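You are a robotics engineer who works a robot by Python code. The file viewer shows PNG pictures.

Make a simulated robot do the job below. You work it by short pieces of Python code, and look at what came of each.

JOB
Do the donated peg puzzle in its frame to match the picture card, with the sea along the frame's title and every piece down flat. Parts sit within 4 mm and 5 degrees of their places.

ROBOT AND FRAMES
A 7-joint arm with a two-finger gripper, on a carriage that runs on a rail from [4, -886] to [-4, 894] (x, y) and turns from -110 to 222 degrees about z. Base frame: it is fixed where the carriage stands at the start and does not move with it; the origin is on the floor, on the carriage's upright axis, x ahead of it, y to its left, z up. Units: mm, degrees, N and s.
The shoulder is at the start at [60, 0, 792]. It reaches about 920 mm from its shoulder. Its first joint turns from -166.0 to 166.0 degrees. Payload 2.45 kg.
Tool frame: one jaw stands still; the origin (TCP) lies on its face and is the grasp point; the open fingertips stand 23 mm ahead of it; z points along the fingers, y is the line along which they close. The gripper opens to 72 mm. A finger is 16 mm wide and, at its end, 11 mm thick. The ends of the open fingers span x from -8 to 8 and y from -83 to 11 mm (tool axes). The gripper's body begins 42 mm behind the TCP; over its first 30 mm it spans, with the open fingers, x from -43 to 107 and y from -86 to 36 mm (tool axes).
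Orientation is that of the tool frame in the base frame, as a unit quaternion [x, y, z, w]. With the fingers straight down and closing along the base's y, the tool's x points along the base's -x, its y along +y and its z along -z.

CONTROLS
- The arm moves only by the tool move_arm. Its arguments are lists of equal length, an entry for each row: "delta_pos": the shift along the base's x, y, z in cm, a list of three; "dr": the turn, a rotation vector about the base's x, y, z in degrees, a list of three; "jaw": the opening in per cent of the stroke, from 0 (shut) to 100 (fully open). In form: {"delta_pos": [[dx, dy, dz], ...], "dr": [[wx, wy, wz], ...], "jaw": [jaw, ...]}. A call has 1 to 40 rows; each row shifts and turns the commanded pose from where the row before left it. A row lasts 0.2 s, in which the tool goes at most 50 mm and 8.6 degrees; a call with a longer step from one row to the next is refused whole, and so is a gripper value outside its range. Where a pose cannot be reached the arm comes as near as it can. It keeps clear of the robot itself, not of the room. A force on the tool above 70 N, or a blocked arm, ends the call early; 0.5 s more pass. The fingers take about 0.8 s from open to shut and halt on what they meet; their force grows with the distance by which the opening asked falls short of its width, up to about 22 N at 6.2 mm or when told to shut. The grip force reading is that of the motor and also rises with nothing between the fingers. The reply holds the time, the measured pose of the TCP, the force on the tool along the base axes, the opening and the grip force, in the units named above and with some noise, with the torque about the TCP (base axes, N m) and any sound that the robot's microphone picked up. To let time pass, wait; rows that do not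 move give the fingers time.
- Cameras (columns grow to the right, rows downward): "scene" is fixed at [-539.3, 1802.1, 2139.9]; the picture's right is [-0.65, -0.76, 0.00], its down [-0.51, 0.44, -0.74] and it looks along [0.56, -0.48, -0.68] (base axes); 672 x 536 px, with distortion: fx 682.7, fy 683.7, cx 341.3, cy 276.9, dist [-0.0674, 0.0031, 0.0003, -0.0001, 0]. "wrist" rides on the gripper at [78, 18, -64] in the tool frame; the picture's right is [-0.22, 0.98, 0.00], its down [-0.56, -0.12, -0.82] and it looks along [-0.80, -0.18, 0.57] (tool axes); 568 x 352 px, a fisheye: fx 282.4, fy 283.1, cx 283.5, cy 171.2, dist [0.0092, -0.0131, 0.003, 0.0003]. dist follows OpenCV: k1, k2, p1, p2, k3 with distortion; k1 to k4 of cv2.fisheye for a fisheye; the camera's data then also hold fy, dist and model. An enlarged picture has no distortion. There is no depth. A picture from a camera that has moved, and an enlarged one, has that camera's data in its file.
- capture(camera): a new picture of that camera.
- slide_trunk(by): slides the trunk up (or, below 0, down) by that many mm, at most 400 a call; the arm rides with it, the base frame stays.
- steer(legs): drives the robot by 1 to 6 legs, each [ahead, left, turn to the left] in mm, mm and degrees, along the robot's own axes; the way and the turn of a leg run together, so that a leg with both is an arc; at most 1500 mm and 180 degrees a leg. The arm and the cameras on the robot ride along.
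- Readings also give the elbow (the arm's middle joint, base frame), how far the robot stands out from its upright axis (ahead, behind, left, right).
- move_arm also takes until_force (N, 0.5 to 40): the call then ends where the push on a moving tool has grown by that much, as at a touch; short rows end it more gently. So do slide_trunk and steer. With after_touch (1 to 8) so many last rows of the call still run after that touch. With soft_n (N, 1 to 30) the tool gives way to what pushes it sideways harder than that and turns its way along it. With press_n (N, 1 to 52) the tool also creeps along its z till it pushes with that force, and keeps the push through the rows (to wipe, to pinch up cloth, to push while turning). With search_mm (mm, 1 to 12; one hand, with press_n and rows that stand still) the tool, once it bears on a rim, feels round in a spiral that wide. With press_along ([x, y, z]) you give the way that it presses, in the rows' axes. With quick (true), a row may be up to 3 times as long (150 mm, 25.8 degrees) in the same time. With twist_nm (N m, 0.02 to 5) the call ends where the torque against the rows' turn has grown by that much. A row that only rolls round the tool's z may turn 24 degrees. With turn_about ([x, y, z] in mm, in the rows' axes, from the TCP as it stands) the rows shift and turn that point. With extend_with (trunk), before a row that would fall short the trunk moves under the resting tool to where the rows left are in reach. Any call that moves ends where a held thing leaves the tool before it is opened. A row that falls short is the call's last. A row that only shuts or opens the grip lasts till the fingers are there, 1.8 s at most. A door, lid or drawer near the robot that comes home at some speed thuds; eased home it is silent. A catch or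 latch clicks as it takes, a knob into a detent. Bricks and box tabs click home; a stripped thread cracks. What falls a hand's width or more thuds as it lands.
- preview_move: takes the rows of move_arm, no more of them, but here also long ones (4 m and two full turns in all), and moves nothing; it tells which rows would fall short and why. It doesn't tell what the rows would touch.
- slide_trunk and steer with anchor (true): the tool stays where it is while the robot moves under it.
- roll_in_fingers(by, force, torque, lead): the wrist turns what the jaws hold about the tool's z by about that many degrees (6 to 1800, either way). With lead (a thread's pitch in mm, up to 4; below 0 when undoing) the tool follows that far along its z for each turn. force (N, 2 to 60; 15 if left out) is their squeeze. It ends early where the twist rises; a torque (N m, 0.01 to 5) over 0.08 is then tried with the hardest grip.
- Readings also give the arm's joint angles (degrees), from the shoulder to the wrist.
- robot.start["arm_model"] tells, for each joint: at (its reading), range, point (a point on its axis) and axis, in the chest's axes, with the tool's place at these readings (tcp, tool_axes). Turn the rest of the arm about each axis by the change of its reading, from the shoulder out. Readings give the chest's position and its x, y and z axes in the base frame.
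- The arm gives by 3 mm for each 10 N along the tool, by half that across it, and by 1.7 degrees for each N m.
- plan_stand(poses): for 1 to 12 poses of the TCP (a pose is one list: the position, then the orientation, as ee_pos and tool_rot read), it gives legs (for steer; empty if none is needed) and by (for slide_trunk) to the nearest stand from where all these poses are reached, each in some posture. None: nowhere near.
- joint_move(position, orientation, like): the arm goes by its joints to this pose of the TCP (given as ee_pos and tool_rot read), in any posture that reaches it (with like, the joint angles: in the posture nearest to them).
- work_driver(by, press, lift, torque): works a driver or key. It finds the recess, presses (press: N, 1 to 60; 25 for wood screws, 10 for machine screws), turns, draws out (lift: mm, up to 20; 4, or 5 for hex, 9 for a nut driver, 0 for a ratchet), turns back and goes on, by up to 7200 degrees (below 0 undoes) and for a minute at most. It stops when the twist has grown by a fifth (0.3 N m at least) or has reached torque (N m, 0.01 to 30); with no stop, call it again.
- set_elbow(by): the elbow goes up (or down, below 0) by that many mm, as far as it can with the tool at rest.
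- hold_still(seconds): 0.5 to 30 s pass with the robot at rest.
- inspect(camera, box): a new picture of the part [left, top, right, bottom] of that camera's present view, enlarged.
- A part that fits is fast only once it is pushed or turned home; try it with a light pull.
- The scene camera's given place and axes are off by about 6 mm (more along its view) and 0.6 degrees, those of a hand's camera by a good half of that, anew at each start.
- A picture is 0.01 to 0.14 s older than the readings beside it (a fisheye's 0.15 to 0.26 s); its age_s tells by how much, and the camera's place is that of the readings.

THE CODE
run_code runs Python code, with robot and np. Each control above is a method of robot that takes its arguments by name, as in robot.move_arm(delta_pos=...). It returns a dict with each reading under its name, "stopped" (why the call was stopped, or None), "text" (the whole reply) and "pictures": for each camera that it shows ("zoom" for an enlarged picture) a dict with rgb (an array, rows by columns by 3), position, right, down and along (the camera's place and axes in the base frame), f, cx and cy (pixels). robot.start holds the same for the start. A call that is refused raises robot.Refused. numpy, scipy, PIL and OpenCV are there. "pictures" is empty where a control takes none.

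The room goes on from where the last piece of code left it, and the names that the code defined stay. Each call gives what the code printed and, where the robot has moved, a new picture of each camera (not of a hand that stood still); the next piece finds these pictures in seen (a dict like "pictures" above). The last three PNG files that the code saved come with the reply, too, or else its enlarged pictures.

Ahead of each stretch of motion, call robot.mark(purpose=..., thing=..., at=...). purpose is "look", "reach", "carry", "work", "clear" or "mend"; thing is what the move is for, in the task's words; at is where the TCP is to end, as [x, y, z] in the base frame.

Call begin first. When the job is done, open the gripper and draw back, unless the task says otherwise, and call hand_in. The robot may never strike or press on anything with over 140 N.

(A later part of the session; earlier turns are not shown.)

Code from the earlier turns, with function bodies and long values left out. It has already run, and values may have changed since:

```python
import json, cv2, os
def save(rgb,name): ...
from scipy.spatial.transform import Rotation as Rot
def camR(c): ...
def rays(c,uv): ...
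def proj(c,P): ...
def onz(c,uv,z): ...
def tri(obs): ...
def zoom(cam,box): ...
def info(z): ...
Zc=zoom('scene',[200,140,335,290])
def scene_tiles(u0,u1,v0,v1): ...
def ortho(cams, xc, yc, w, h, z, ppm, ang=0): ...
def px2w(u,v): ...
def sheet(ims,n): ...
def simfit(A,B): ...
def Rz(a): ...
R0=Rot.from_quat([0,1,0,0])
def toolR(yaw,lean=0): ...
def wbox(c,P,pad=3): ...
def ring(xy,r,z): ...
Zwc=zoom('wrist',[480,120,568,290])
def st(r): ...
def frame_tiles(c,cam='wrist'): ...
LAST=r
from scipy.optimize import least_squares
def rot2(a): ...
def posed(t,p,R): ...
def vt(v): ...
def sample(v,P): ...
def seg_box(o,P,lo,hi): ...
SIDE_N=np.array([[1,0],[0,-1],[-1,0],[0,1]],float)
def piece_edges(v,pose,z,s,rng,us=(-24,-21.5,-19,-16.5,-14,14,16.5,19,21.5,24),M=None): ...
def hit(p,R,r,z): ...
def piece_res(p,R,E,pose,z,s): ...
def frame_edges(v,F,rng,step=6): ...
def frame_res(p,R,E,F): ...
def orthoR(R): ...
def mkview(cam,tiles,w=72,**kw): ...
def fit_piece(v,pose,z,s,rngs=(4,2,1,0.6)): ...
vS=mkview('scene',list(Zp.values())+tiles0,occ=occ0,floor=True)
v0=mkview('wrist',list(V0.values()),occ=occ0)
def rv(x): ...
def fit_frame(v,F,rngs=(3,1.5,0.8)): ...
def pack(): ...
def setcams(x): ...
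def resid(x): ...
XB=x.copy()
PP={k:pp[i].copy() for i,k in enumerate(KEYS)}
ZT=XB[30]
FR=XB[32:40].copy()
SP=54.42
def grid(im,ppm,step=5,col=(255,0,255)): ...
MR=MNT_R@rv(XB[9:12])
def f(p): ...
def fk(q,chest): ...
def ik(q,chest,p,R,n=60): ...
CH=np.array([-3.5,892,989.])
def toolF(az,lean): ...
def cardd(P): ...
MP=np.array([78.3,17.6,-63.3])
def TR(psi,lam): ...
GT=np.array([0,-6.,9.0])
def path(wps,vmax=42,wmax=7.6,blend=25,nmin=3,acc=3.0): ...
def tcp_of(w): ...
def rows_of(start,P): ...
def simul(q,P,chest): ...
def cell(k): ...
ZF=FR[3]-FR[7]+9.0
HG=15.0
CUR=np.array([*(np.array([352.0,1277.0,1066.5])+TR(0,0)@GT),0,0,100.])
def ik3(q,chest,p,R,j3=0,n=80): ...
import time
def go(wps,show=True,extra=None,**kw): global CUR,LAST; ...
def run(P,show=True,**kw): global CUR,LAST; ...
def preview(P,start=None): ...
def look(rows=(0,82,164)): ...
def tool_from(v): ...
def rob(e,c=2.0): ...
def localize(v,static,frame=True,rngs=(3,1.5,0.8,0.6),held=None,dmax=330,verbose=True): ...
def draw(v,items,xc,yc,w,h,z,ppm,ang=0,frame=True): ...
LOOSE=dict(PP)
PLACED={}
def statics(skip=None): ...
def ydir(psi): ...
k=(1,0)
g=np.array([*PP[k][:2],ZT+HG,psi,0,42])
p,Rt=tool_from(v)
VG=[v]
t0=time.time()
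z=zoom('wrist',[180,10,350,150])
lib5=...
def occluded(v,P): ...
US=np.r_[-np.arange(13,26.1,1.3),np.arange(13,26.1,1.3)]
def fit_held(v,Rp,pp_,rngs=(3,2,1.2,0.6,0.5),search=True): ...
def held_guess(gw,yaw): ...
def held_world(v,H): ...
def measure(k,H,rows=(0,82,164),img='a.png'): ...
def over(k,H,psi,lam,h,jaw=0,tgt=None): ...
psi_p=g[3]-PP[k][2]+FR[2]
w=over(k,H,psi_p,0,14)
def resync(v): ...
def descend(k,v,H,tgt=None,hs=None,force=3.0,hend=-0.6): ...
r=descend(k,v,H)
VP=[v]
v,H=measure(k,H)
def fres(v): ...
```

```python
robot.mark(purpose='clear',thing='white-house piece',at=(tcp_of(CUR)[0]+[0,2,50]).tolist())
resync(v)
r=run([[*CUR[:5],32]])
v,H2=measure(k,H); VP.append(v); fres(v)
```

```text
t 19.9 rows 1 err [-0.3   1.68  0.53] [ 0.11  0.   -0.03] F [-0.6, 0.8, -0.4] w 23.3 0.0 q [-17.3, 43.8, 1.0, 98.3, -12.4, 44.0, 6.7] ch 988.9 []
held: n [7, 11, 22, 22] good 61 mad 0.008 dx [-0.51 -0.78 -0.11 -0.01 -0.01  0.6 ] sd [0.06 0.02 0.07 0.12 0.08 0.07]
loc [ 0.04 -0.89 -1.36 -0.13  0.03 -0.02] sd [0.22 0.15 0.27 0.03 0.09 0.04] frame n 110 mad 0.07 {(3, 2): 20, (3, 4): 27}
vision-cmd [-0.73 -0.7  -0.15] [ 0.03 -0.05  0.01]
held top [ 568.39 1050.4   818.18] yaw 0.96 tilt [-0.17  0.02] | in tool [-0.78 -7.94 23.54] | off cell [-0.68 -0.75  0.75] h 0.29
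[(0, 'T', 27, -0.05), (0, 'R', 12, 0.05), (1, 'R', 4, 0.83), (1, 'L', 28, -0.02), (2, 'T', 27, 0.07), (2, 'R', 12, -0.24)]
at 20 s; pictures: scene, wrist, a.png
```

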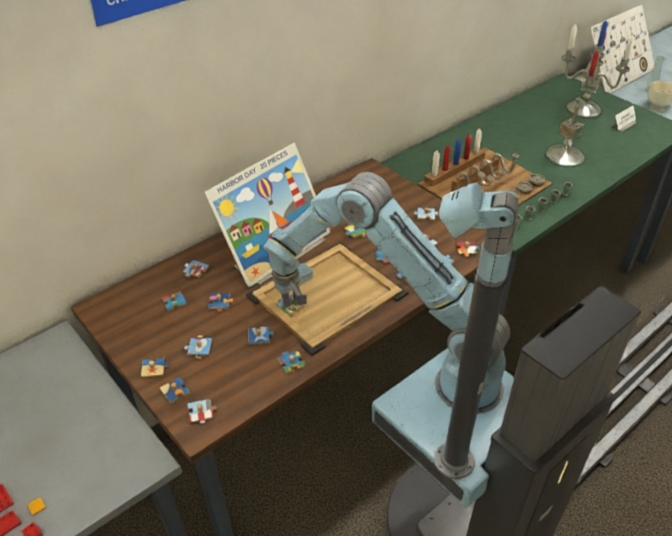

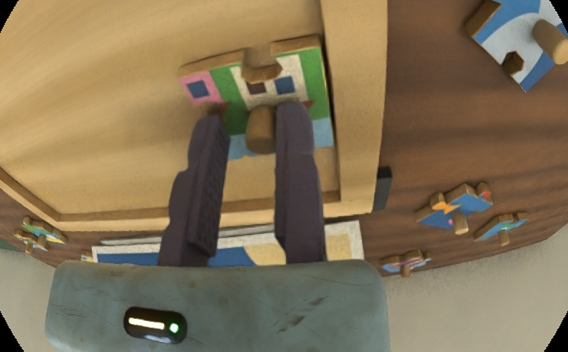

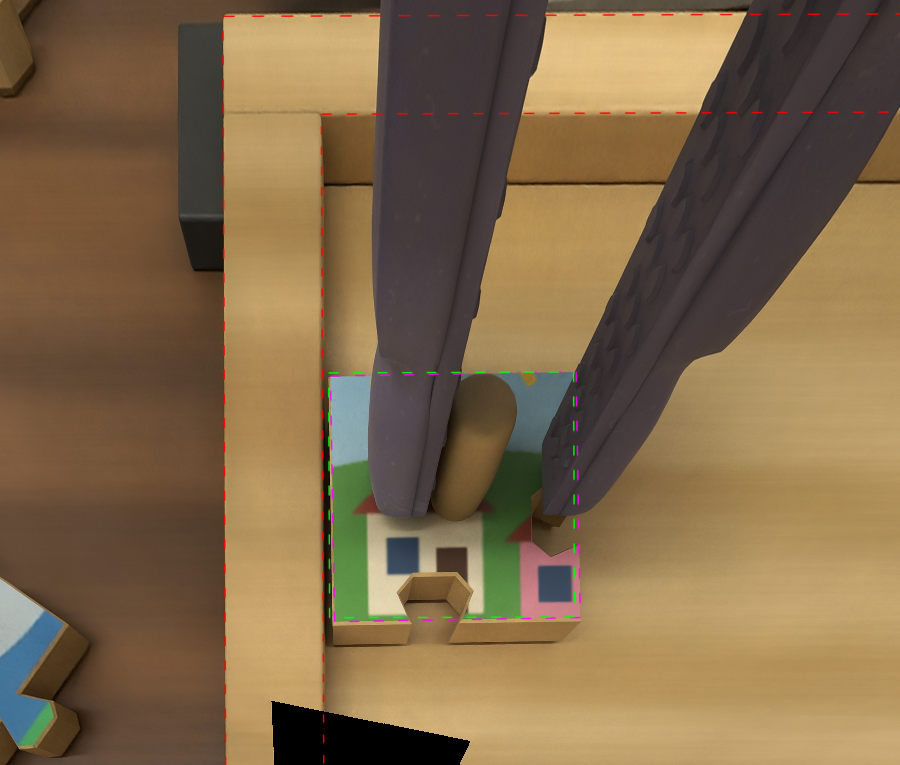

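```python
c,a,t,R=held_world(v,H2); PLACED[k]=np.r_[c[:2],a]
resync(v)
y=ydir(CUR[3])
w1=CUR+[*(2.0*y+[0,0,3]),0,0,0]; w2=CUR+[*(2.0*y+[0,0,30]),0,0,0]
r=go([w1,w2],vmax=14,blend=2)
def quick(Hq):
    z=zoom('wrist',[185,5,345,140]); u=mkview('wrist',[z],w=LAST['gripper_width'])
    Hq=fit_held(u,*Hq,search=False); return Hq
Hq=(H2[0],H2[1]+[0,-2,30])
for i in range(5):
    Hq=quick(Hq); print(LAST['time'],Hq[1],np.degrees(Rot.from_matrix(Hq[0]).as_rotvec()),LAST['ee_pos'])
    if i<4: LAST=robot.hold_still(seconds=0.5)
```

```text
t 21.4 rows 6 err [-0.16  2.58  0.78] [ 0.12 -0.11 -0.03] F [0.1, 0.4, -0.3] w 23.3 0.0 q [-17.6, 41.0, 0.9, 97.3, -13.5, 48.5, 5.5] ch 988.9 []
held: n [16, 14, 22, 22] good 71 mad 0.011 dx [ 1.16 -0.25 -1.3   0.06  0.05  0.12] sd [0.07 0.03 0.12 0.17 0.11 0.08]
21.4 [  0.38 -10.19  52.24] [  -0.36 -179.88   -0.21] [567.3, 1062.9, 872.5]
held: n [16, 22, 22, 22] good 79 mad 0.013 dx [ 0.02 -0.    1.67 -0.01 -0.01 -0.02] sd [0.07 0.03 0.12 0.16 0.11 0.07]
21.9 [  0.4  -10.19  53.91] [  -0.32 -179.89   -0.22] [567.3, 1062.9, 872.2]
held: n [15, 22, 22, 22] good 79 mad 0.009 dx [-0.07  0.03 -0.15 -0.01 -0.03 -0.  ] sd [0.07 0.03 0.12 0.16 0.11 0.07]
22.4 [  0.33 -10.16  53.76] [  -0.32 -179.92   -0.24] [567.3, 1062.9, 872.1]
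held: n [16, 22, 22, 22] good 79 mad 0.01 dx [ 0.01 -0.01  0.01  0.02 -0.    0.  ] sd [0.07 0.03 0.12 0.16 0.11 0.07]
22.9 [  0.35 -10.17  53.77] [  -0.33 -179.92   -0.22] [567.3, 1062.9, 872.1]
held: n [16, 22, 22, 22] good 79 mad 0.012 dx [ 0.01 -0.01  0.    0.    0.01  0.  ] sd [0.07 0.03 0.12 0.16 0.11 0.07]
23.4 [  0.36 -10.18  53.77] [  -0.33 -179.91   -0.21] [567.3, 1062.9, 872.1]
at 23 s; pictures: scene, wrist, 250_zoom.png, 252_zoom.png, 254_zoom.png
```

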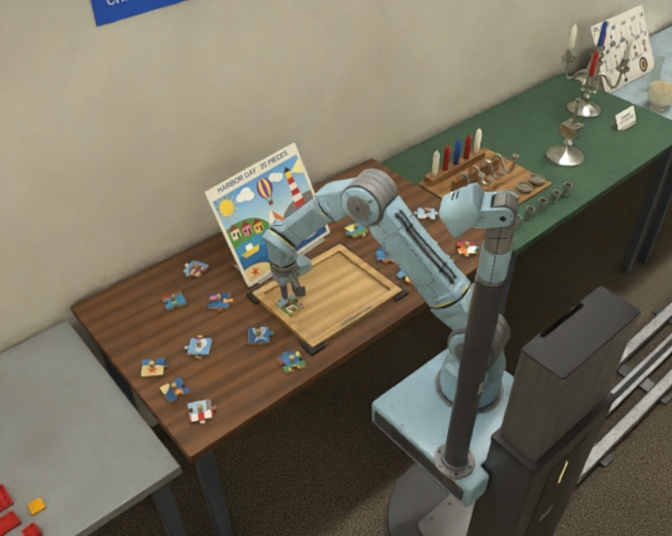

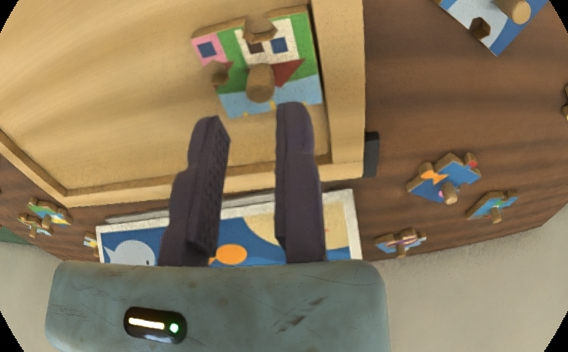

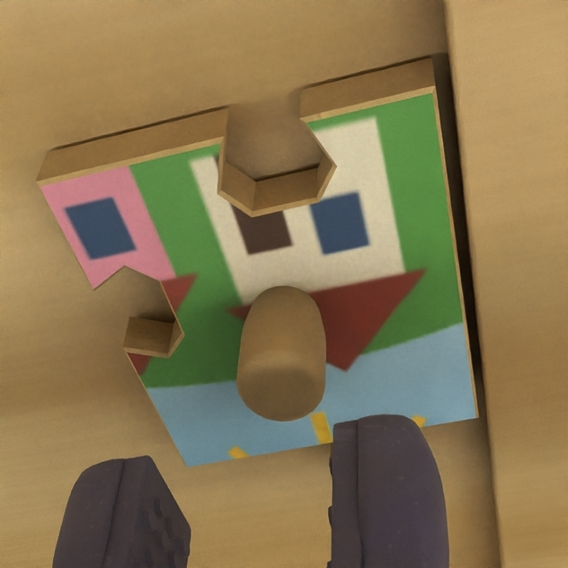

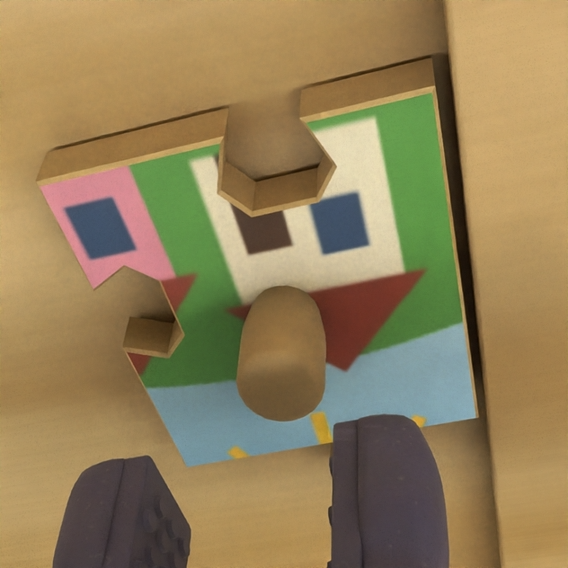

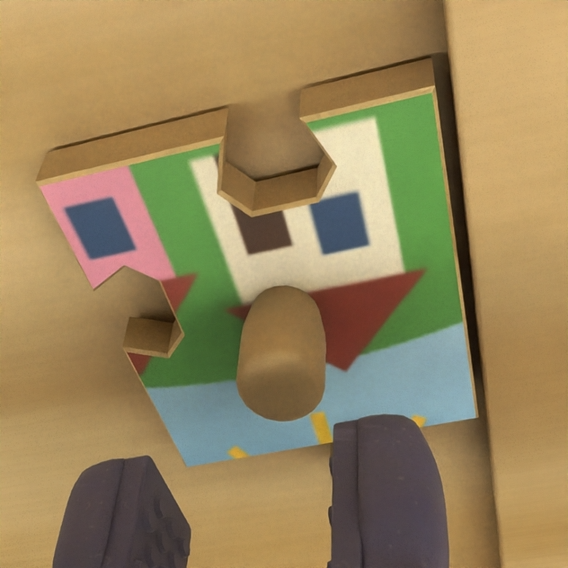

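```python
for i in range(3):
    r=run([CUR,CUR],show=False)
    Hq=quick(Hq); print(LAST['time'],Hq[1],np.degrees(Rot.from_matrix(Hq[0]).as_rotvec()),LAST['ee_pos'],LAST['joint angles'])
```

```text
held: n [16, 22, 22, 22] good 79 mad 0.009 dx [-0.    0.   -0.01  0.01  0.01 -0.  ] sd [0.07 0.03 0.12 0.16 0.11 0.07]
23.9 [  0.36 -10.18  53.76] [  -0.33 -179.9    -0.2 ] [567.3, 1062.9, 872.1] [-17.6, 41.0, 0.9, 97.3, -13.5, 48.5, 5.5]
held: n [16, 22, 22, 22] good 79 mad 0.01 dx [-0.02 -0.01  0.02 -0.01 -0.02 -0.01] sd [0.07 0.03 0.12 0.16 0.11 0.07]
24.4 [  0.34 -10.19  53.78] [  -0.32 -179.92   -0.21] [567.3, 1062.9, 872.1] [-17.6, 41.0, 0.9, 97.3, -13.5, 48.5, 5.5]
held: n [16, 22, 22, 22] good 79 mad 0.011 dx [ 0.   -0.   -0.01  0.01  0.01 -0.  ] sd [0.07 0.03 0.12 0.16 0.11 0.07]
24.9 [  0.34 -10.19  53.77] [  -0.32 -179.91   -0.2 ] [567.3, 1062.9, 872.1] [-17.6, 41.0, 0.9, 97.3, -13.5, 48.5, 5.5]
at 25 s; pictures: scene, wrist, 257_zoom.png, 259_zoom.png, 261_zoom.png
```

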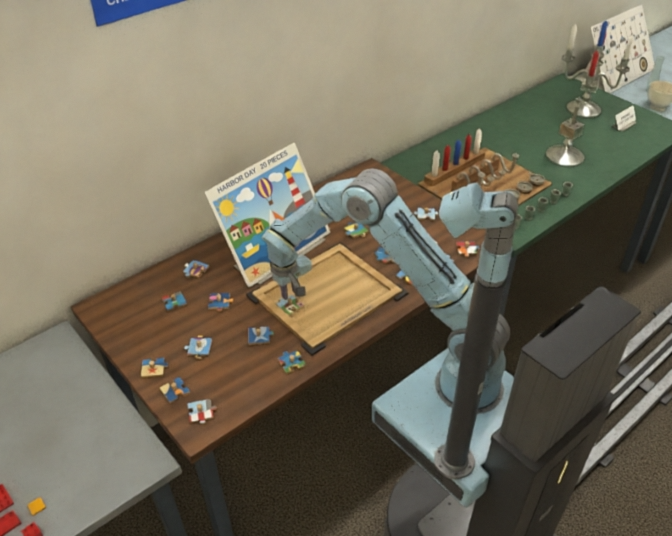

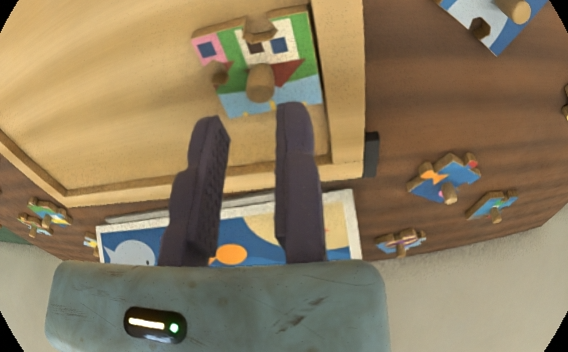

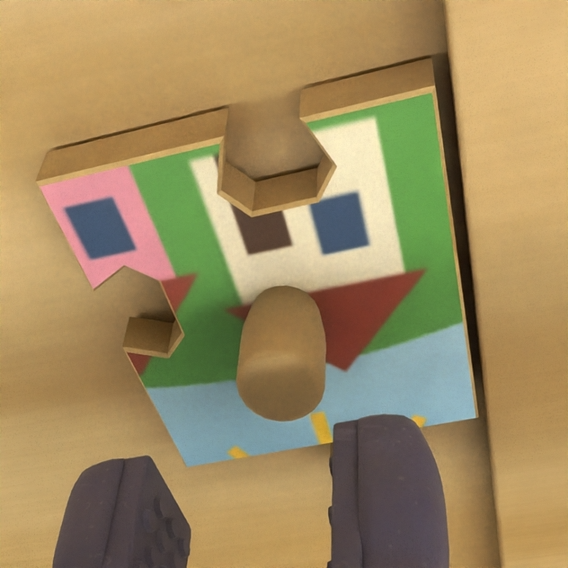

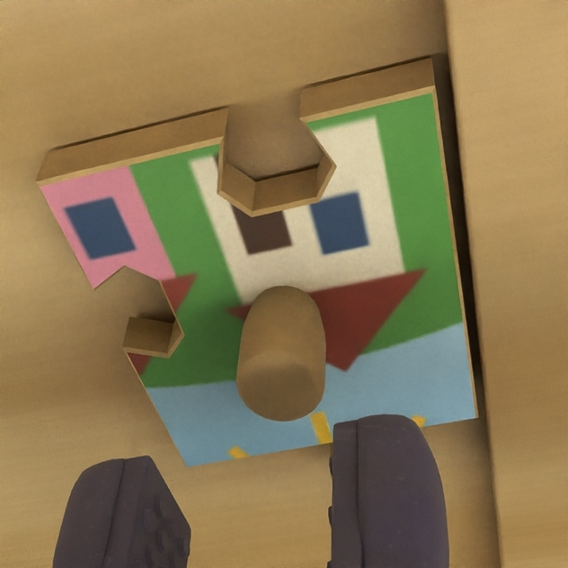

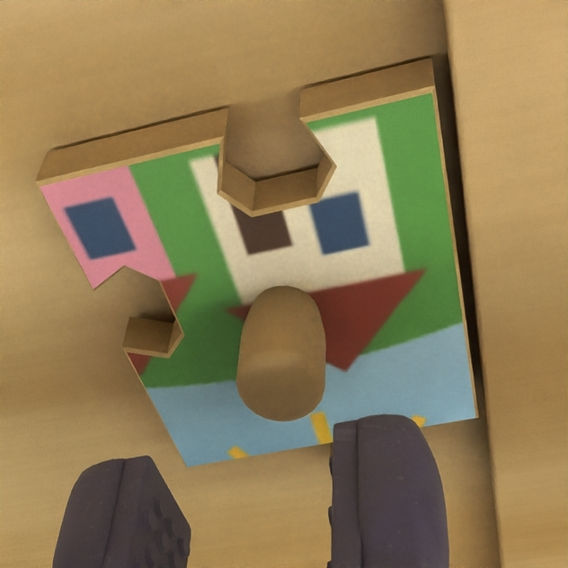

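```python
v=look(); localize(v,statics()); fres(v); print(v['ps'][(1,0)]-cell((1,0)),v['psd'][(1,0)]); VP.append(v)
p,Rt=tool_from(v); print('vision-cmd',p-tcp_of(CUR)[0])
# preview
k=(0,2)
def plan_far(k,psi,lam,jaw=42):
    g=np.array([*PP[k][:2],ZT+16,psi,lam,jaw]); g[:3]+=1.0*ydir(psi); return g
g=plan_far(k,177,55)
wps=[CUR,[CUR[0]-10,CUR[1]+30,900,CUR[3]+15,0,42],[600,1215,915,150,20,42],[720,1200,900,177,50,42],[*(g[:3]+[-15,0,45]),*g[3:]],g+[0,0,20,0,0,0]]
P=path(wps,blend=60); print(len(P)); print(preview(P))
def simul2(q,P,chest,pr=False):
    Q=[];em=0;cd=1e9
    for w in P:
        p,R=tcp_of(w); q=np.array(q,float); q[2]*=0.7; q,e=ik(q,chest,p,R); Q.append(q); em=max(em,e)
        pts=fk(q,chest)[2]; seg=np.r_[np.linspace(pts[3],pts[5],12),np.linspace(pts[5],p-R[:,2]*70,8)]
        body=np.array([[x,y,z] for x in (-43,30,107) for y in (-86,-25,36) for z in (-42,-72)])@R.T+p
        c=min(cardd(seg).min()-50,cardd(body).min()); cd=min(cd,c)
        if pr: print(np.round(w[:5]),np.round(q),round(e,1),round(c),round(body[:,2].min()))
    return np.array(Q),em,cd
Q,e,cd=simul2(LAST['joint angles'],P,CH,True)
```

```text
loc [ 0.86 -1.11 -0.72 -0.04  0.01  0.03] sd [0.17 0.1  0.14 0.02 0.05 0.03] frame n 156 mad 0.15 {(0, 3): 14, (3, 2): 30, (3, 4): 40, (1, 0): 37}
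[(0, 'T', 26, -0.17), (0, 'R', 17, -0.08), (1, 'T', 24, 0.24), (1, 'R', 14, 0.33), (1, 'L', 29, -0.03), (2, 'T', 26, -0.01), (2, 'R', 20, -0.5)]
[-0.61 -0.92  0.87] [0.11 0.06 0.07]
vision-cmd [1.01 0.09 0.17]
32
every row is in reach
[ 567. 1057.  866.    2.    0.] [-18.  41.   1.  98. -14.  49.   5.] 0.0 134 917
[ 564. 1064.  875.    6.    0.] [-18.  40.   2.  97. -15.  50.   2.] 0.0 142 926
[ 562. 1075.  887.   12.    0.] [-18.  39.   3.  97. -17.  52.  -3.] 0.0 142 938
[ 562. 1085.  893.   20.    1.] [-18.  39.   5.  95. -19.  55.  -9.] 0.0 134 943
[ 563. 1093.  896.   27.    2.] [-18.  40.   6.  93. -21.  58. -16.] 0.0 125 946
[ 565. 1101.  899.   35.    3.] [-19.  40.   7.  92. -23.  60. -23.] 0.0 117 948
[ 567. 1109.  901.   42.    4.] [-19.  41.   8.  90. -25.  63. -29.] 0.0 109 949
[ 569. 1117.  903.   50.    5.] [-20.  42.   8.  88. -27.  65. -36.] 0.0 104 950
[ 571. 1124.  904.   57.    6.] [-21.  42.   8.  86. -29.  68. -43.] 0.0 103 950
[ 573. 1132.  905.   65.    7.] [-22.  43.   8.  85. -31.  69. -49.] 0.0 109 950
[ 575. 1139.  906.   72.    8.] [-23.  44.   8.  83. -33.  71. -56.] 0.0 118 950
[ 578. 1147.  907.   80.   10.] [-24.  44.   8.  82. -35.  72. -62.] 0.0 117 950
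[ 580. 1154.  908.   87.   11.] [-25.  45.   8.  81. -36.  73. -68.] 0.0 116 950
[ 583. 1161.  909.   95.   12.] [-26.  45.   7.  80. -38.  73. -74.] 0.0 112 950
[ 585. 1168.  910.  102.   13.] [-28.  45.   7.  79. -40.  73. -79.] 0.0 99 950
[ 589. 1175.  910.  110.   14.] [-29.  46.   7.  79. -42.  72. -85.] 0.0 92 949
[ 593. 1182.  911.  117.   16.] [-30.  46.   7.  78. -43.  71. -90.] 0.0 92 948
[ 598. 1188.  911.  125.   18.] [-30.  46.   6.  78. -45.  69. -94.] 0.0 99 947
[ 604. 1194.  911.  132.   19.] [-31.  46.   6.  78. -47.  66. -99.] 0.0 111 945
[ 611. 1199.  912.  139.   22.] [ -32.   46.    5.   79.  -48.   63. -102.] 0.0 122 943
[ 620. 1204.  911.  146.   24.] [ -33.   46.    5.   79.  -50.   59. -105.] 0.0 125 940
[ 631. 1207.  911.  153.   27.] [ -33.   47.    4.   80.  -53.   55. -107.] 0.0 122 936
[ 646. 1208.  909.  160.   32.] [ -34.   47.    2.   81.  -56.   49. -107.] 0.0 113 930
[ 667. 1207.  907.  165.   37.] [ -35.   48.   -1.   81.  -60.   41. -104.] 0.0 102 922
[ 694. 1203.  903.  170.   43.] [-36.  50.  -5.  81. -66.  33. -99.] 0.0 88 911
[ 730. 1196.  897.  175.   48.] [-36.  53. -10.  78. -72.  25. -91.] 0.0 66 899
[ 771. 1187.  890.  177.   52.] [-34.  57. -11.  72. -75.  21. -89.] 0.0 41 888
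[ 811. 1177.  882.  177.   53.] [-28.  62.  -6.  62. -74.  23. -97.] 0.0 28 878
[ 849. 1167.  872.  177.   55.] [ -24.   68.   -1.   50.  -72.   27. -107.] 0.0 17 866
[ 863. 1165.  863.  177.   55.] [ -22.   72.    2.   44.  -70.   29. -112.] 0.0 15 857
[ 869. 1164.  854.  177.   55.] [ -22.   74.    3.   40.  -70.   29. -115.] 0.0 15 848
[ 873. 1164.  848.  177.   55.] [ -22.   76.    3.   38.  -69.   30. -117.] 0.0 16 842
at 25 s; pictures: scene, wrist, 278_zoom.png, 279_zoom.png, 280_zoom.png
```

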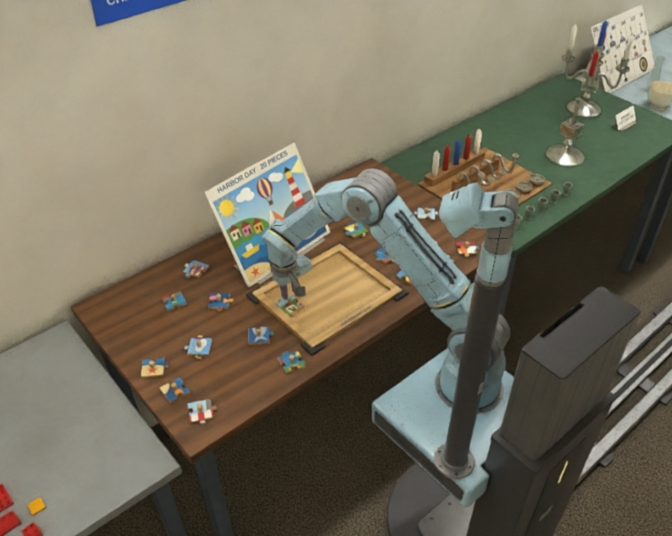

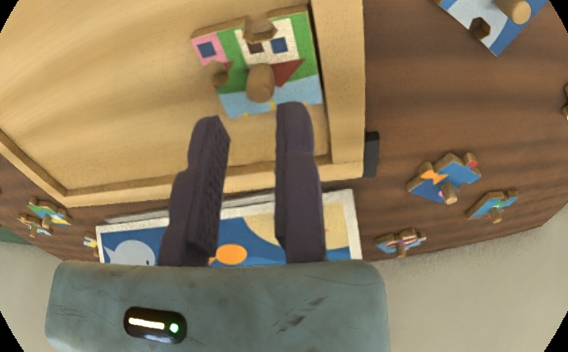

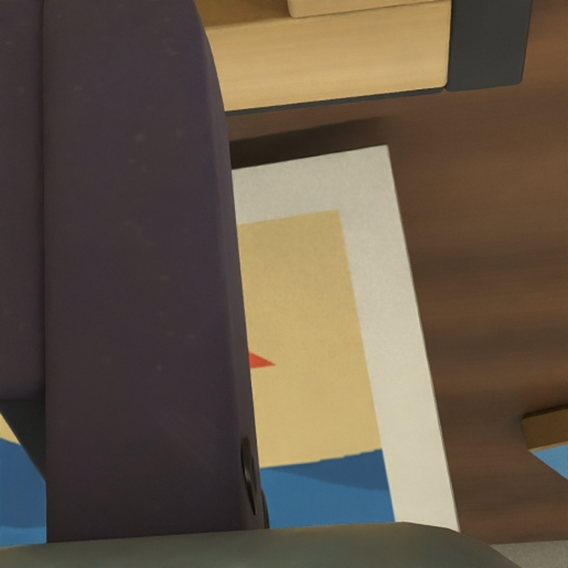

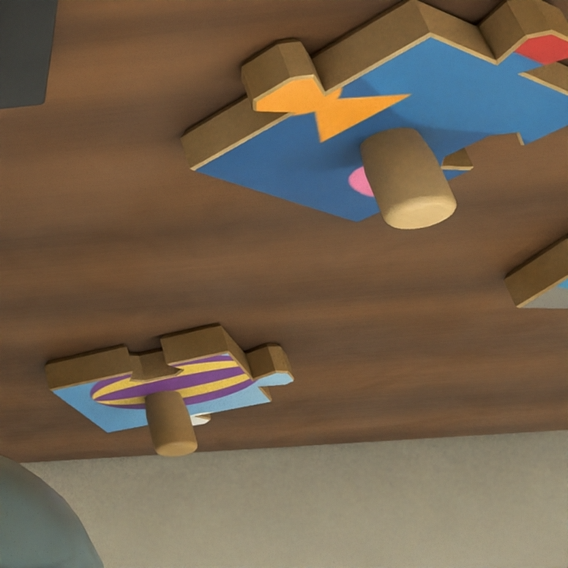

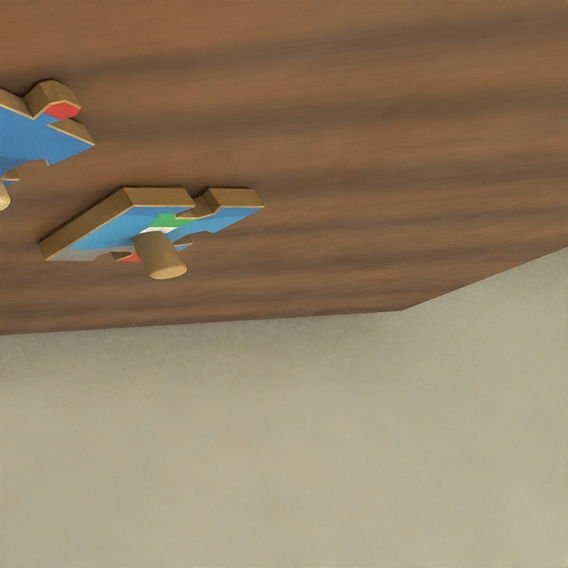

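```python
def scene_view(box):
    z=zoom('scene',box); v=mkview('scene',[z]); v['p']=v['p0']+XB[0:3]; v['R']=v['R0']@rv(XB[3:6]); return v
sv=scene_view([235,205,345,325]); c=vt(sv)[0]; im=c['rgb'].astype(np.uint8).copy()
p,R,pts,axs=fk(LAST['joint angles'],CH)
def polyl(P,col): cv2.polylines(im,[np.int32(proj(c,P))],False,col,1,cv2.LINE_AA)
polyl([pts[3],pts[4],pts[5],p],(255,0,0))
for zz in (-42,-72): polyl(np.array([[-43,-86,zz],[107,-86,zz],[107,36,zz],[-43,36,zz],[-43,-86,zz]])@R.T+p,(0,255,0))
t=np.linspace(0,2*np.pi,30)
for zz in (-100,-140,-182): polyl(np.c_[45*np.cos(t),45*np.sin(t),np.full(30,zz)]@R.T+p,(255,255,0))
save(im,'a.png')
# card's left edge: plane through the wrist camera and the edge as seen now
cw=vt(v); 
cS=posed(Zc,vS['p'],vS['R']); c0=posed(Zwc,v0['p'],v0['R'])
TR_,e1=tri([(c0,(157,458)),(cS,(434,10))]); BR_,e2=tri([(c0,(56,109)),(cS,(562,331))])
BL_,e3=tri([(cw[15],(387,146)),(cS,(272,527))]); TL_=onz(cS,[(111,187)],TR_[2])[0]
print(TL_,TR_,BR_,BL_,e1,e2,e3,TL_-BL_,TR_-BR_)
```

```text
[ 845.2  1110.71 1073.67] [ 885.44  773.15 1073.67] [745.71 756.67 809.13] [ 702.21 1093.62  812.55] [0.5986357270301428, 0.5986357270299375] [0.26948620249317445, 0.2694862024931171] [1.011322519520857, 1.0113225195206537] [142.99  17.09 261.12] [139.73  16.48 264.54]
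at 25 s; pictures: a.png
```

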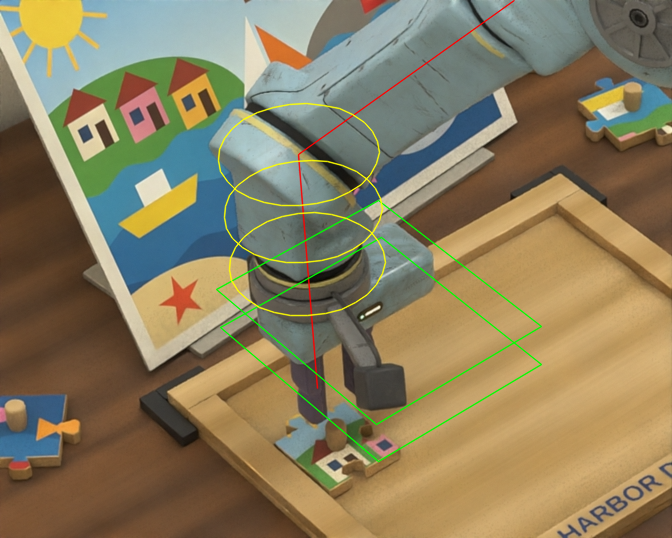

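```python
CARD=np.array([TL_,TR_,BR_,BL_])-[2,5,0]
PLACED[(1,0)]=v['ps'][(1,0)].copy()
def frame_res(p,R,E,F):
    X=hit(p,R,E[:,:3],F[3]-F[7]*(E[:,6]==2)); q=(X[:,:2]-F[:2])@rot2(F[2])
    h=np.where(E[:,3]!=0,F[4]/2,F[5]/2)+(F[6]+0.15)*(E[:,6]==1)-0.1*(E[:,6]==0)
    return ((q*E[:,3:5]).sum(1)-h)*np.where(E[:,6]==2,0.4,1)
resync(v)
GT=np.array([0,-7.7,9.0]); resync(v)
def held_guess(gw,yaw):
    R=TR(gw[3],gw[4]); return R.T@Rz(yaw).as_matrix(), GT+R.T@np.array([0,0,ZT-gw[2]])
k=(0,2); g=plan_far(k,174,55); g[:3]+=1.5*ydir(174)
wps=[[CUR[0]-5,CUR[1]+30,895,CUR[3]+15,0,42],[600,1215,910,148,20,42],[720,1205,895,174,50,42],[*(g[:3]+[-15,2,45]),*g[3:]],g+[0,0,20,0,0,0]]
P=path([CUR]+wps,blend=60); P=np.r_[P,[P[-1]]*2]; txt=preview(P); print(len(P),txt)
if txt.startswith('every'):
    robot.mark(purpose='reach',thing='balloon piece',at=tcp_of(g)[0].tolist())
    r=run(P)
    v=look(); localize(v,statics(),frame=False)
    p,Rt=tool_from(v); print('vision-cmd',p-tcp_of(CUR)[0],np.degrees(Rot.from_matrix(Rt@tcp_of(CUR)[1].T).as_rotvec()),v['ps'][k]-PP[k])
    save(draw(v,[(q,ZT,(255,0,255)) for q in v['ps'].values()],850,1200,240,170,ZT,4,frame=False),'a.png'); VG.append(v)
    save(zoom('scene',[170,200,290,300])['rgb'],'b.png')
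```

```text
34 every row is in reach
t 31.8 rows 34 err [-1.38  0.53  0.04] [-0.    0.02  0.05] F [0.6, -0.3, -0.4] w 30.3 0.1 q [-19.6, 76.4, 11.6, 37.1, -81.1, 36.5, -113.4] ch 989.3 []
loc [ 0.98  0.46  0.83  0.01 -0.04  0.03] sd [0.98 1.83 0.29 0.2  0.19 0.17] frame n 0 mad None {(0, 2): 11}
vision-cmd [0.37 0.58 1.73] [ 0.04  0.08 -0.  ] [-0.02 -0.01 -0.07]
at 32 s; pictures: scene, wrist, a.png, b.png
```

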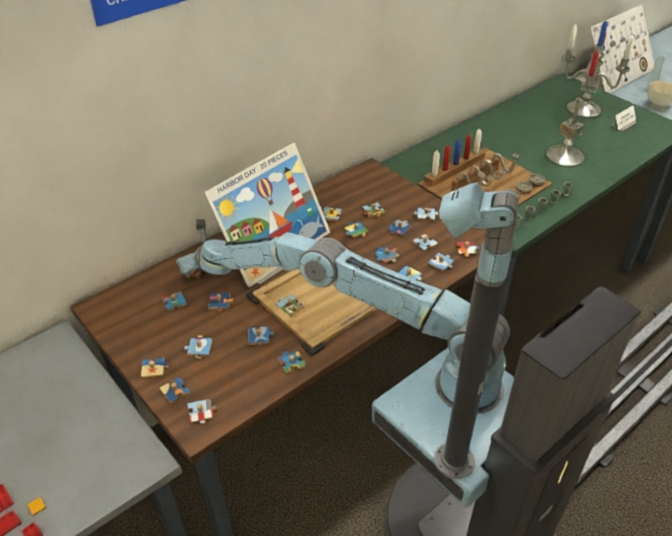

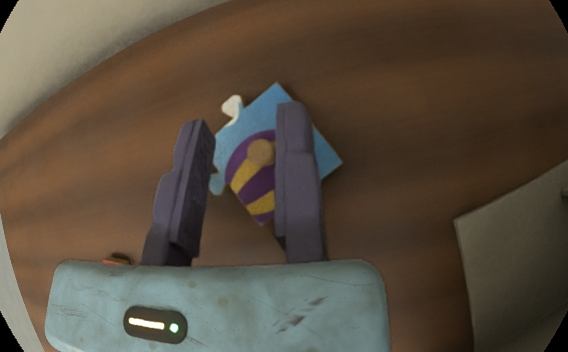

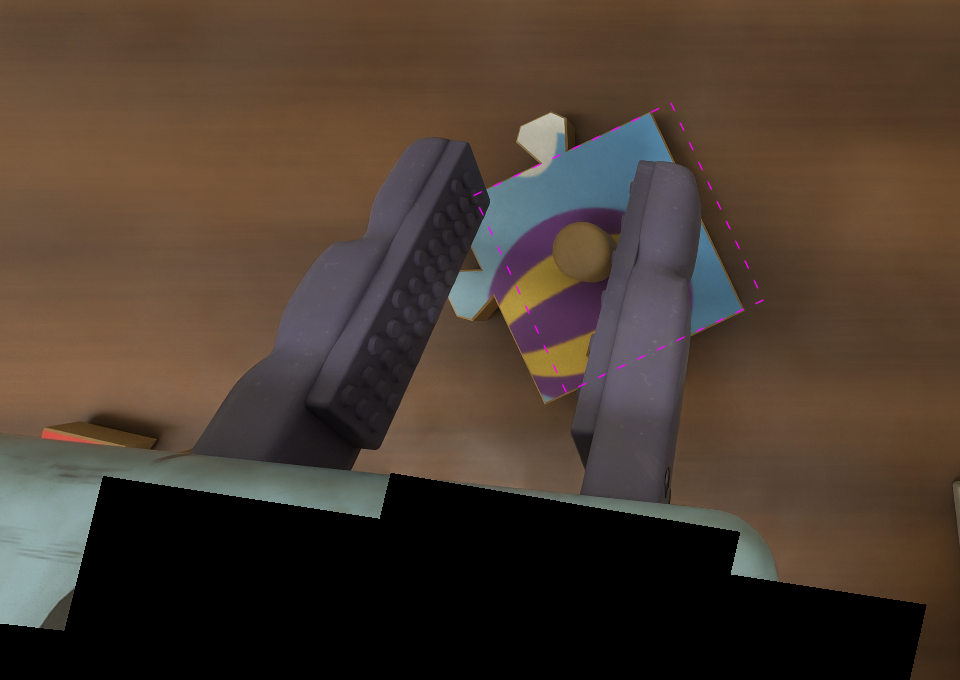

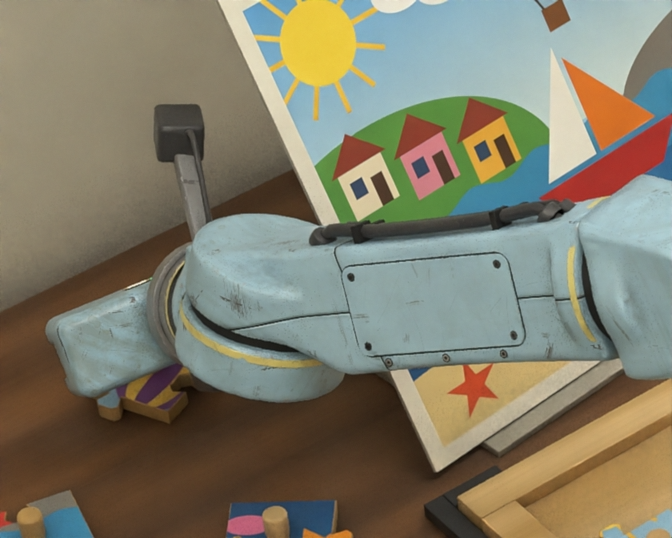

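```python
p00=v['p0'].copy()
v['p0']=p00+[3.3,-4.8,0.8]; 
def piece_edges_d(v,pose,z,s,rng,us=None): return _pe(v,pose,z,s,rng,us=US if us is None else us)
if '_pe' not in globals():
    _pe=piece_edges; piece_edges=piece_edges_d
localize(v,statics(),frame=False)
p,Rt=tool_from(v); d=p-tcp_of(CUR)[0]; print('vision-cmd',d,np.degrees(Rot.from_matrix(Rt@tcp_of(CUR)[1].T).as_rotvec()),v['ps'][k]-PP[k], 'vs reading',v['p']-p00)
A=Rt-R0.as_matrix(); print(A)
save(draw(v,[(q,ZT,(255,0,255)) for q in v['ps'].values()],870,1175,140,110,ZT,6,frame=False),'a.png')
```

```text
loc [ 0.07  0.06 -0.02 -0.03 -0.08  0.03] sd [0.46 0.53 0.17 0.18 0.15 0.17] frame n 0 mad None {(0, 2): 44}
vision-cmd [ 2.85 -4.69  1.67] [ 0.    0.03 -0.01] [-0.   -0.   -0.06] vs reading [ 3.37 -4.74  0.78]
[[ 1.57 -0.1   0.81]
 [-0.06 -1.99 -0.09]
 [ 0.82  0.    0.43]]
at 32 s; pictures: a.png
```

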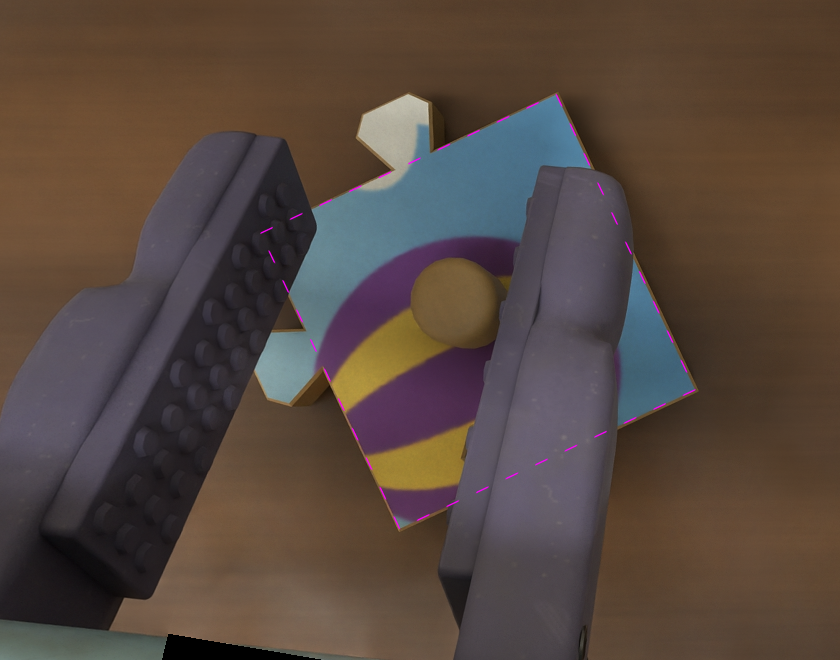

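```python
dl=np.array([0.4,1.9,3.3]); om=R0.as_matrix()@dl
MP=MP+dl; GT=GT+dl
for D in (PP,LOOSE,PLACED):
    for q in list(D): D[q]=D[q]+[om[0],om[1],0]
FR[:2]+=om[:2]; FR[3]+=om[2]; ZT+=om[2]; ZF+=om[2]; CARD=CARD+om; XB[0:3]+=om
v['p']=v['p']+om; v['p0']=v['p0']+om
src=open('lib5.py').read()
a=src.index('def occluded'); b=src.index('US=')
occsrc=src[a:b].replace("(([-9,-1,-10],[9,12.5,21.5]),([-9,-w-12.5,-10],[9,-w+1,21.5]),([-12,-1,-45],[12,15,5]),([-12,-w-15,-45],[12,-w+1,5]),([-43,-90,-80],[30,40,-40]))","(([-9,-0.8,-10],[9,13.5,24.5]),([-9,-w-12,-10],[9,-w+1.5,24.5]),([-11,-0.8,-45],[11,16,8]),([-11,-w-15,-45],[11,-w+1.5,8]),([-43,-90,-80],[26,40,-38]))")
exec(occsrc)
src4=open('lib4.py').read(); a=src4.index('def localize'); b=src4.index('def draw'); exec(src4[a:b].replace('>815','>ZF-1'))
resync(v); print(CUR,PP[k],GT,ZT,ZF)
GRIP=14
g=np.array([*PP[k][:2],ZT+15.5,174,55,42]); g[:3]+=2.3*ydir(174)
r=go([g+[0,0,12,0,0,0],g],vmax=8,blend=4,extra=[[*g[:5],GRIP]])
z=zoom('wrist',[185,60,365,230]); u=mkview('wrist',[z],w=LAST['gripper_width']); H=fit_held(u,*held_guess(g,PP[k][2])); save(z['rgb'],'a.png')
```

```text
[ 875.26 1160.07  846.66  174.     55.     42.  ] [ 872.67 1167.25  -64.77] [ 0.4 -5.8 12.3] 808.9955232080846 814.5974688571586
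t 33.8 rows 7 err [ 0.42  3.03 -0.82] [ 0.05  0.02 -0.05] F [-0.7, 0.1, -1.2] w 12.2 6.9 q [-20.5, 78.8, 10.7, 35.6, -81.5, 35.9, -111.4] ch 989.2 []
held: n [22, 11, 5, 21] good 59 mad 0.006 dx [-0.15  0.09 -0.68 -0.18 -0.34 -0.09] sd [0.1  0.04 0.09 0.31 0.27 0.07]
at 34 s; pictures: scene, wrist, a.png
```

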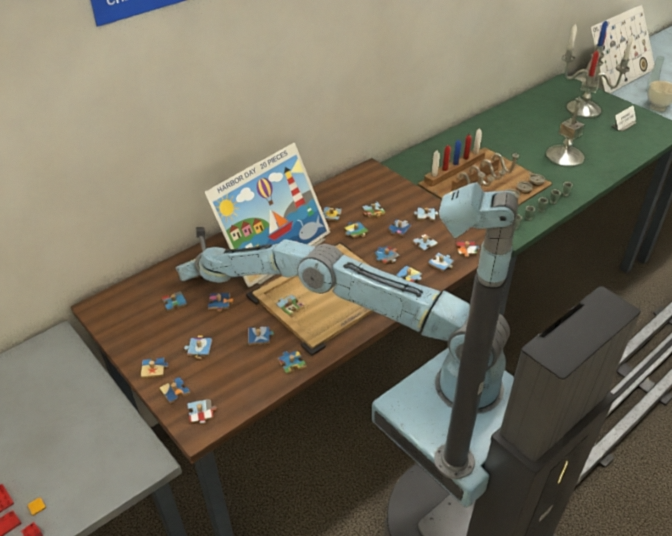

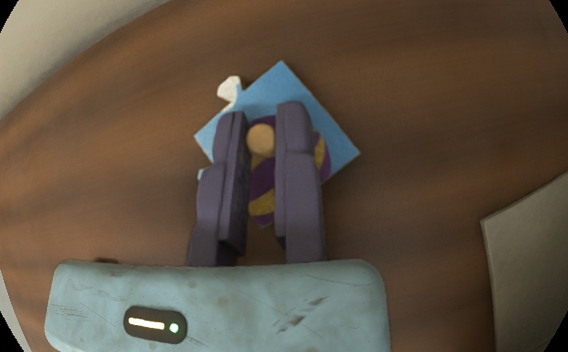

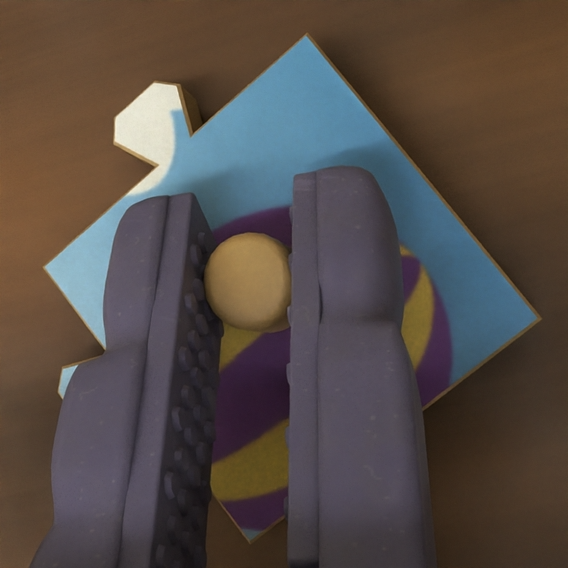

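```python
del LOOSE[k]
def psi_for(k,H,psi,lam):
    R=TR(psi,lam)@H[0]; a=np.degrees(np.arctan2(R[1,0],R[0,0])); return psi+((FR[2]-a+180)%360-180)
psi_p=psi_for(k,H,174,55); w=over(k,H,psi_p,55,14,GRIP); print(w)
zc=ZF+15.5+50
wps=[[CUR[0]-6,CUR[1]+2,zc,174,55,GRIP],[740,1200,zc,174,55,GRIP],[620,1160,zc,190,55,GRIP],[w[0]-3,w[1]+5,zc,psi_p,55,GRIP],w]
P=path([CUR]+wps,blend=45); P=np.r_[P,[P[-1]]*2]; print(len(P),preview(P))
Q,e,cd=simul2(LAST['joint angles'],P,CH,True)
```

```text
[625.33 941.84 843.83 239.07  55.    14.  ]
24 every row is in reach
[ 872. 1165.  831.  174.   55.] [ -21.   77.    9.   37.  -80.   35. -111.] 0.0 19 827
[ 870. 1166.  851.  174.   55.] [ -21.   75.    8.   39.  -79.   35. -112.] 0.0 18 847
[ 866. 1167.  864.  174.   55.] [ -21.   73.    7.   41.  -78.   35. -111.] 0.0 18 860
[ 855. 1170.  874.  174.   55.] [ -23.   70.    5.   47.  -78.   34. -107.] 0.0 19 870
[ 834. 1175.  880.  174.   55.] [-25.  66.   1.  54. -81.  32. -99.] 0.0 23 875
[ 800. 1184.  880.  174.   55.] [-29.  61.  -4.  65. -86.  29. -86.] 0.0 33 876
[ 763. 1193.  880.  174.   55.] [-34.  57.  -8.  75. -94.  27. -73.] 0.0 50 876
[ 728. 1193.  880.  176.   55.] [ -37.   54.  -10.   84. -106.   26.  -58.] 0.0 71 876
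[ 694. 1185.  880.  180.   55.] [ -36.   49.   -7.   94. -125.   28.  -43.] 0.0 91 876
[ 657. 1172.  880.  185.   55.] [ -31.   45.   -1.  104. -143.   33.  -34.] 0.0 116 876
[ 638. 1160.  880.  189.   55.] [ -27.   43.    3.  110. -154.   36.  -30.] 0.0 127 876
[ 626. 1144.  880.  193.   55.] [ -20.   41.    8.  114. -164.   39.  -29.] 0.1 131 876
[ 621. 1122.  880.  199.   55.] [   4.   46.   36.  117. -164.   46.  -53.] 1.9 132 876
[ 621. 1091.  880.  206.   55.] [  23.   56.   56.  119. -164.   46.  -75.] 0.9 132 876
[ 621. 1060.  880.  213.   55.] [  33.   60.   61.  119. -164.   37.  -83.] 0.0 132 876
[ 621. 1029.  880.  220.   55.] [  39.   61.   62.  118. -164.   24.  -86.] 0.0 132 876
[622. 997. 880. 228.  55.] [  44.   61.   62.  115. -164.   10.  -86.] 0.0 130 876
[622. 967. 878. 234.  55.] [  47.   62.   61.  111. -164.   -4.  -86.] 0.0 127 874
[623. 950. 871. 238.  55.] [  48.   63.   60.  108. -163.  -11.  -87.] 0.0 122 867
[624. 945. 864. 239.  55.] [  48.   64.   59.  107. -162.  -13.  -89.] 0.0 117 859
[625. 943. 850. 239.  55.] [  48.   66.   58.  107. -161.  -12.  -92.] 0.0 110 846
[625. 942. 844. 239.  55.] [  48.   66.   58.  107. -160.  -12.  -94.] 0.0 107 839
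[625. 942. 844. 239.  55.] [  48.   66.   58.  107. -158.  -12.  -95.] 0.0 107 839
[625. 942. 844. 239.  55.] [  48.   66.   57.  107. -156.  -12.  -97.] 0.0 107 839
at 34 s; pictures: scene, wrist
```

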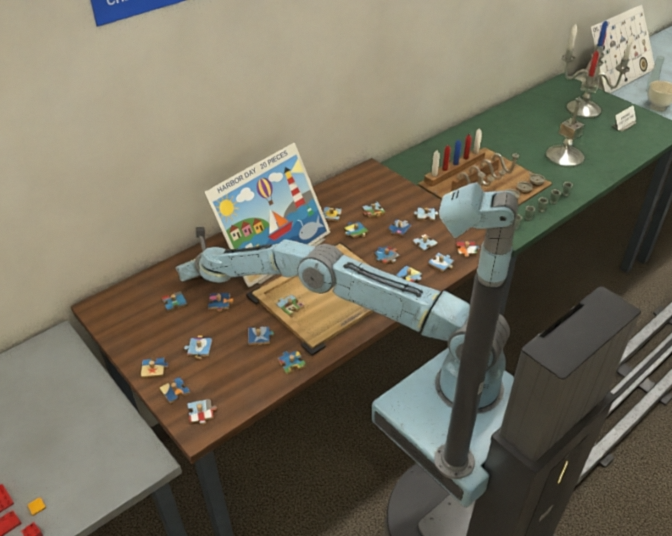

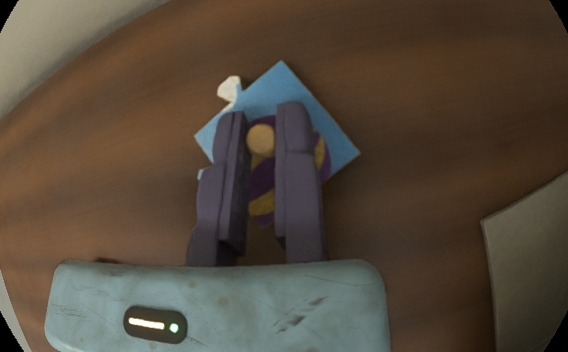

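```python
best=[]
for l1 in (55,48,42):
  for l2 in (30,36,42,48):
    for p2 in (190,200,210):
        wps=[[CUR[0]-6,CUR[1]+2,zc,174,55,GRIP],[740,1200,zc+8,178,l1,GRIP],[620,1160,zc+12,p2,l2,GRIP],[w[0]-3,w[1]+5,zc,psi_p,55,GRIP],w]
        P=path([CUR]+wps,blend=45); Q,e,cd=simul2(LAST['joint angles'],P,CH)
        best.append((abs(Q[:,2]).max()+0.3*abs(Q[:,4]+75).max(),l1,l2,p2,e,cd,Q[-1]))
best.sort(key=lambda b:b[0])
for b in best[:6]: print(b)
_,l1,l2,p2,*_=best[0]
wps=[[CUR[0]-6,CUR[1]+2,zc,174,55,GRIP],[740,1200,zc+8,178,l1,GRIP],[620,1160,zc+12,p2,l2,GRIP],[w[0]-3,w[1]+5,zc,psi_p,55,GRIP],w]
P=path([CUR]+wps,blend=45); P=np.r_[P,[P[-1]]*2]; Q,e,cd=simul2(LAST['joint angles'],P,CH,True); print(preview(P))
```

```text
(np.float64(13.624657428630933), 42, 36, 210, np.float64(0.03793458263864351), np.float64(17.416281790249386), array([   8.3 ,   48.12,   -2.81,  106.74,  -71.44,  -60.71, -132.31]))
(np.float64(20.639590812455467), 42, 30, 200, np.float64(0.04704445175493241), np.float64(17.431112908557154), array([  11.19,   48.08,    1.22,  106.75,  -73.8 ,  -57.56, -133.38]))
(np.float64(21.23294513728175), 48, 30, 200, np.float64(0.04092102919127583), np.float64(17.41310649380722), array([  10.49,   48.08,    0.24,  106.75,  -73.22,  -58.33, -133.13]))
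(np.float64(22.5504840914709), 42, 30, 190, np.float64(0.041759929088206374), np.float64(17.412082155101658), array([   6.65,   48.2 ,   -5.1 ,  106.74,  -70.1 ,  -62.51, -131.67]))
(np.float64(23.908784855909417), 48, 30, 190, np.float64(0.03176883611770935), np.float64(17.44266855314352), array([   6.29,   48.23,   -5.6 ,  106.74,  -69.8 ,  -62.91, -131.52]))
(np.float64(24.90969223166895), 55, 30, 200, np.float64(0.040256735490483614), np.float64(17.462265945413762), array([  10.07,   48.08,   -0.34,  106.74,  -72.89,  -58.78, -132.97]))
[ 872. 1165.  831.  174.   55.] [ -21.   77.    9.   37.  -80.   35. -111.] 0.0 19 827
[ 869. 1166.  852.  174.   55.] [ -21.   75.    8.   39.  -79.   36. -112.] 0.0 18 847
[ 865. 1167.  865.  174.   55.] [ -21.   73.    8.   41.  -77.   35. -112.] 0.0 17 861
[ 853. 1170.  876.  174.   54.] [ -22.   70.    7.   46.  -77.   35. -111.] 0.0 19 873
[ 830. 1176.  882.  175.   51.] [ -23.   65.    6.   53.  -76.   34. -109.] 0.0 22 882
[ 793. 1186.  885.  176.   47.] [ -24.   60.    6.   63.  -75.   33. -107.] 0.0 37 890
[ 756. 1193.  887.  179.   44.] [ -24.   55.    7.   71.  -73.   32. -107.] 0.0 44 896
[ 720. 1192.  889.  184.   41.] [ -23.   51.    8.   80.  -73.   26. -107.] 0.0 57 901
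[ 690. 1183.  890.  191.   40.] [ -22.   47.    8.   89.  -74.   19. -107.] 0.0 70 904
[ 663. 1174.  891.  199.   38.] [ -20.   43.    9.   95.  -75.   12. -109.] 0.0 85 907
[ 641. 1163.  891.  205.   37.] [ -17.   41.   10.  101.  -76.    6. -111.] 0.0 97 908
[ 627. 1147.  891.  210.   38.] [ -20.   39.    2.  105.  -76.   -4. -109.] 0.0 104 907
[ 621. 1125.  890.  215.   39.] [ -23.   38.   -6.  108.  -68.  -16. -115.] 0.0 107 905
[ 621. 1089.  888.  220.   42.] [ -19.   38.   -9.  111.  -62.  -27. -123.] 0.0 112 899
[ 621. 1048.  886.  225.   46.] [ -12.   39.   -8.  112.  -62.  -38. -127.] 0.0 121 892
[ 622. 1007.  883.  231.   50.] [  -4.   40.   -7.  112.  -66.  -48. -129.] 0.0 128 886
[622. 969. 880. 236.  53.] [   3.   42.   -5.  110.  -70.  -56. -129.] 0.0 126 878
[623. 950. 872. 238.  55.] [   6.   44.   -4.  108.  -72.  -60. -129.] 0.0 122 868
[624. 945. 864. 239.  55.] [   7.   46.   -4.  107.  -72.  -61. -130.] 0.0 118 860
[625. 943. 851. 239.  55.] [   8.   47.   -3.  107.  -72.  -61. -131.] 0.0 110 846
[625. 942. 844. 239.  55.] [   8.   48.   -3.  107.  -71.  -61. -132.] 0.0 107 839
[625. 942. 844. 239.  55.] [   9.   48.   -2.  107.  -72.  -60. -132.] 0.0 107 839
[625. 942. 844. 239.  55.] [   9.   48.   -2.  107.  -72.  -60. -132.] 0.0 107 839
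every row is in reach
at 34 s; pictures: scene, wrist
```

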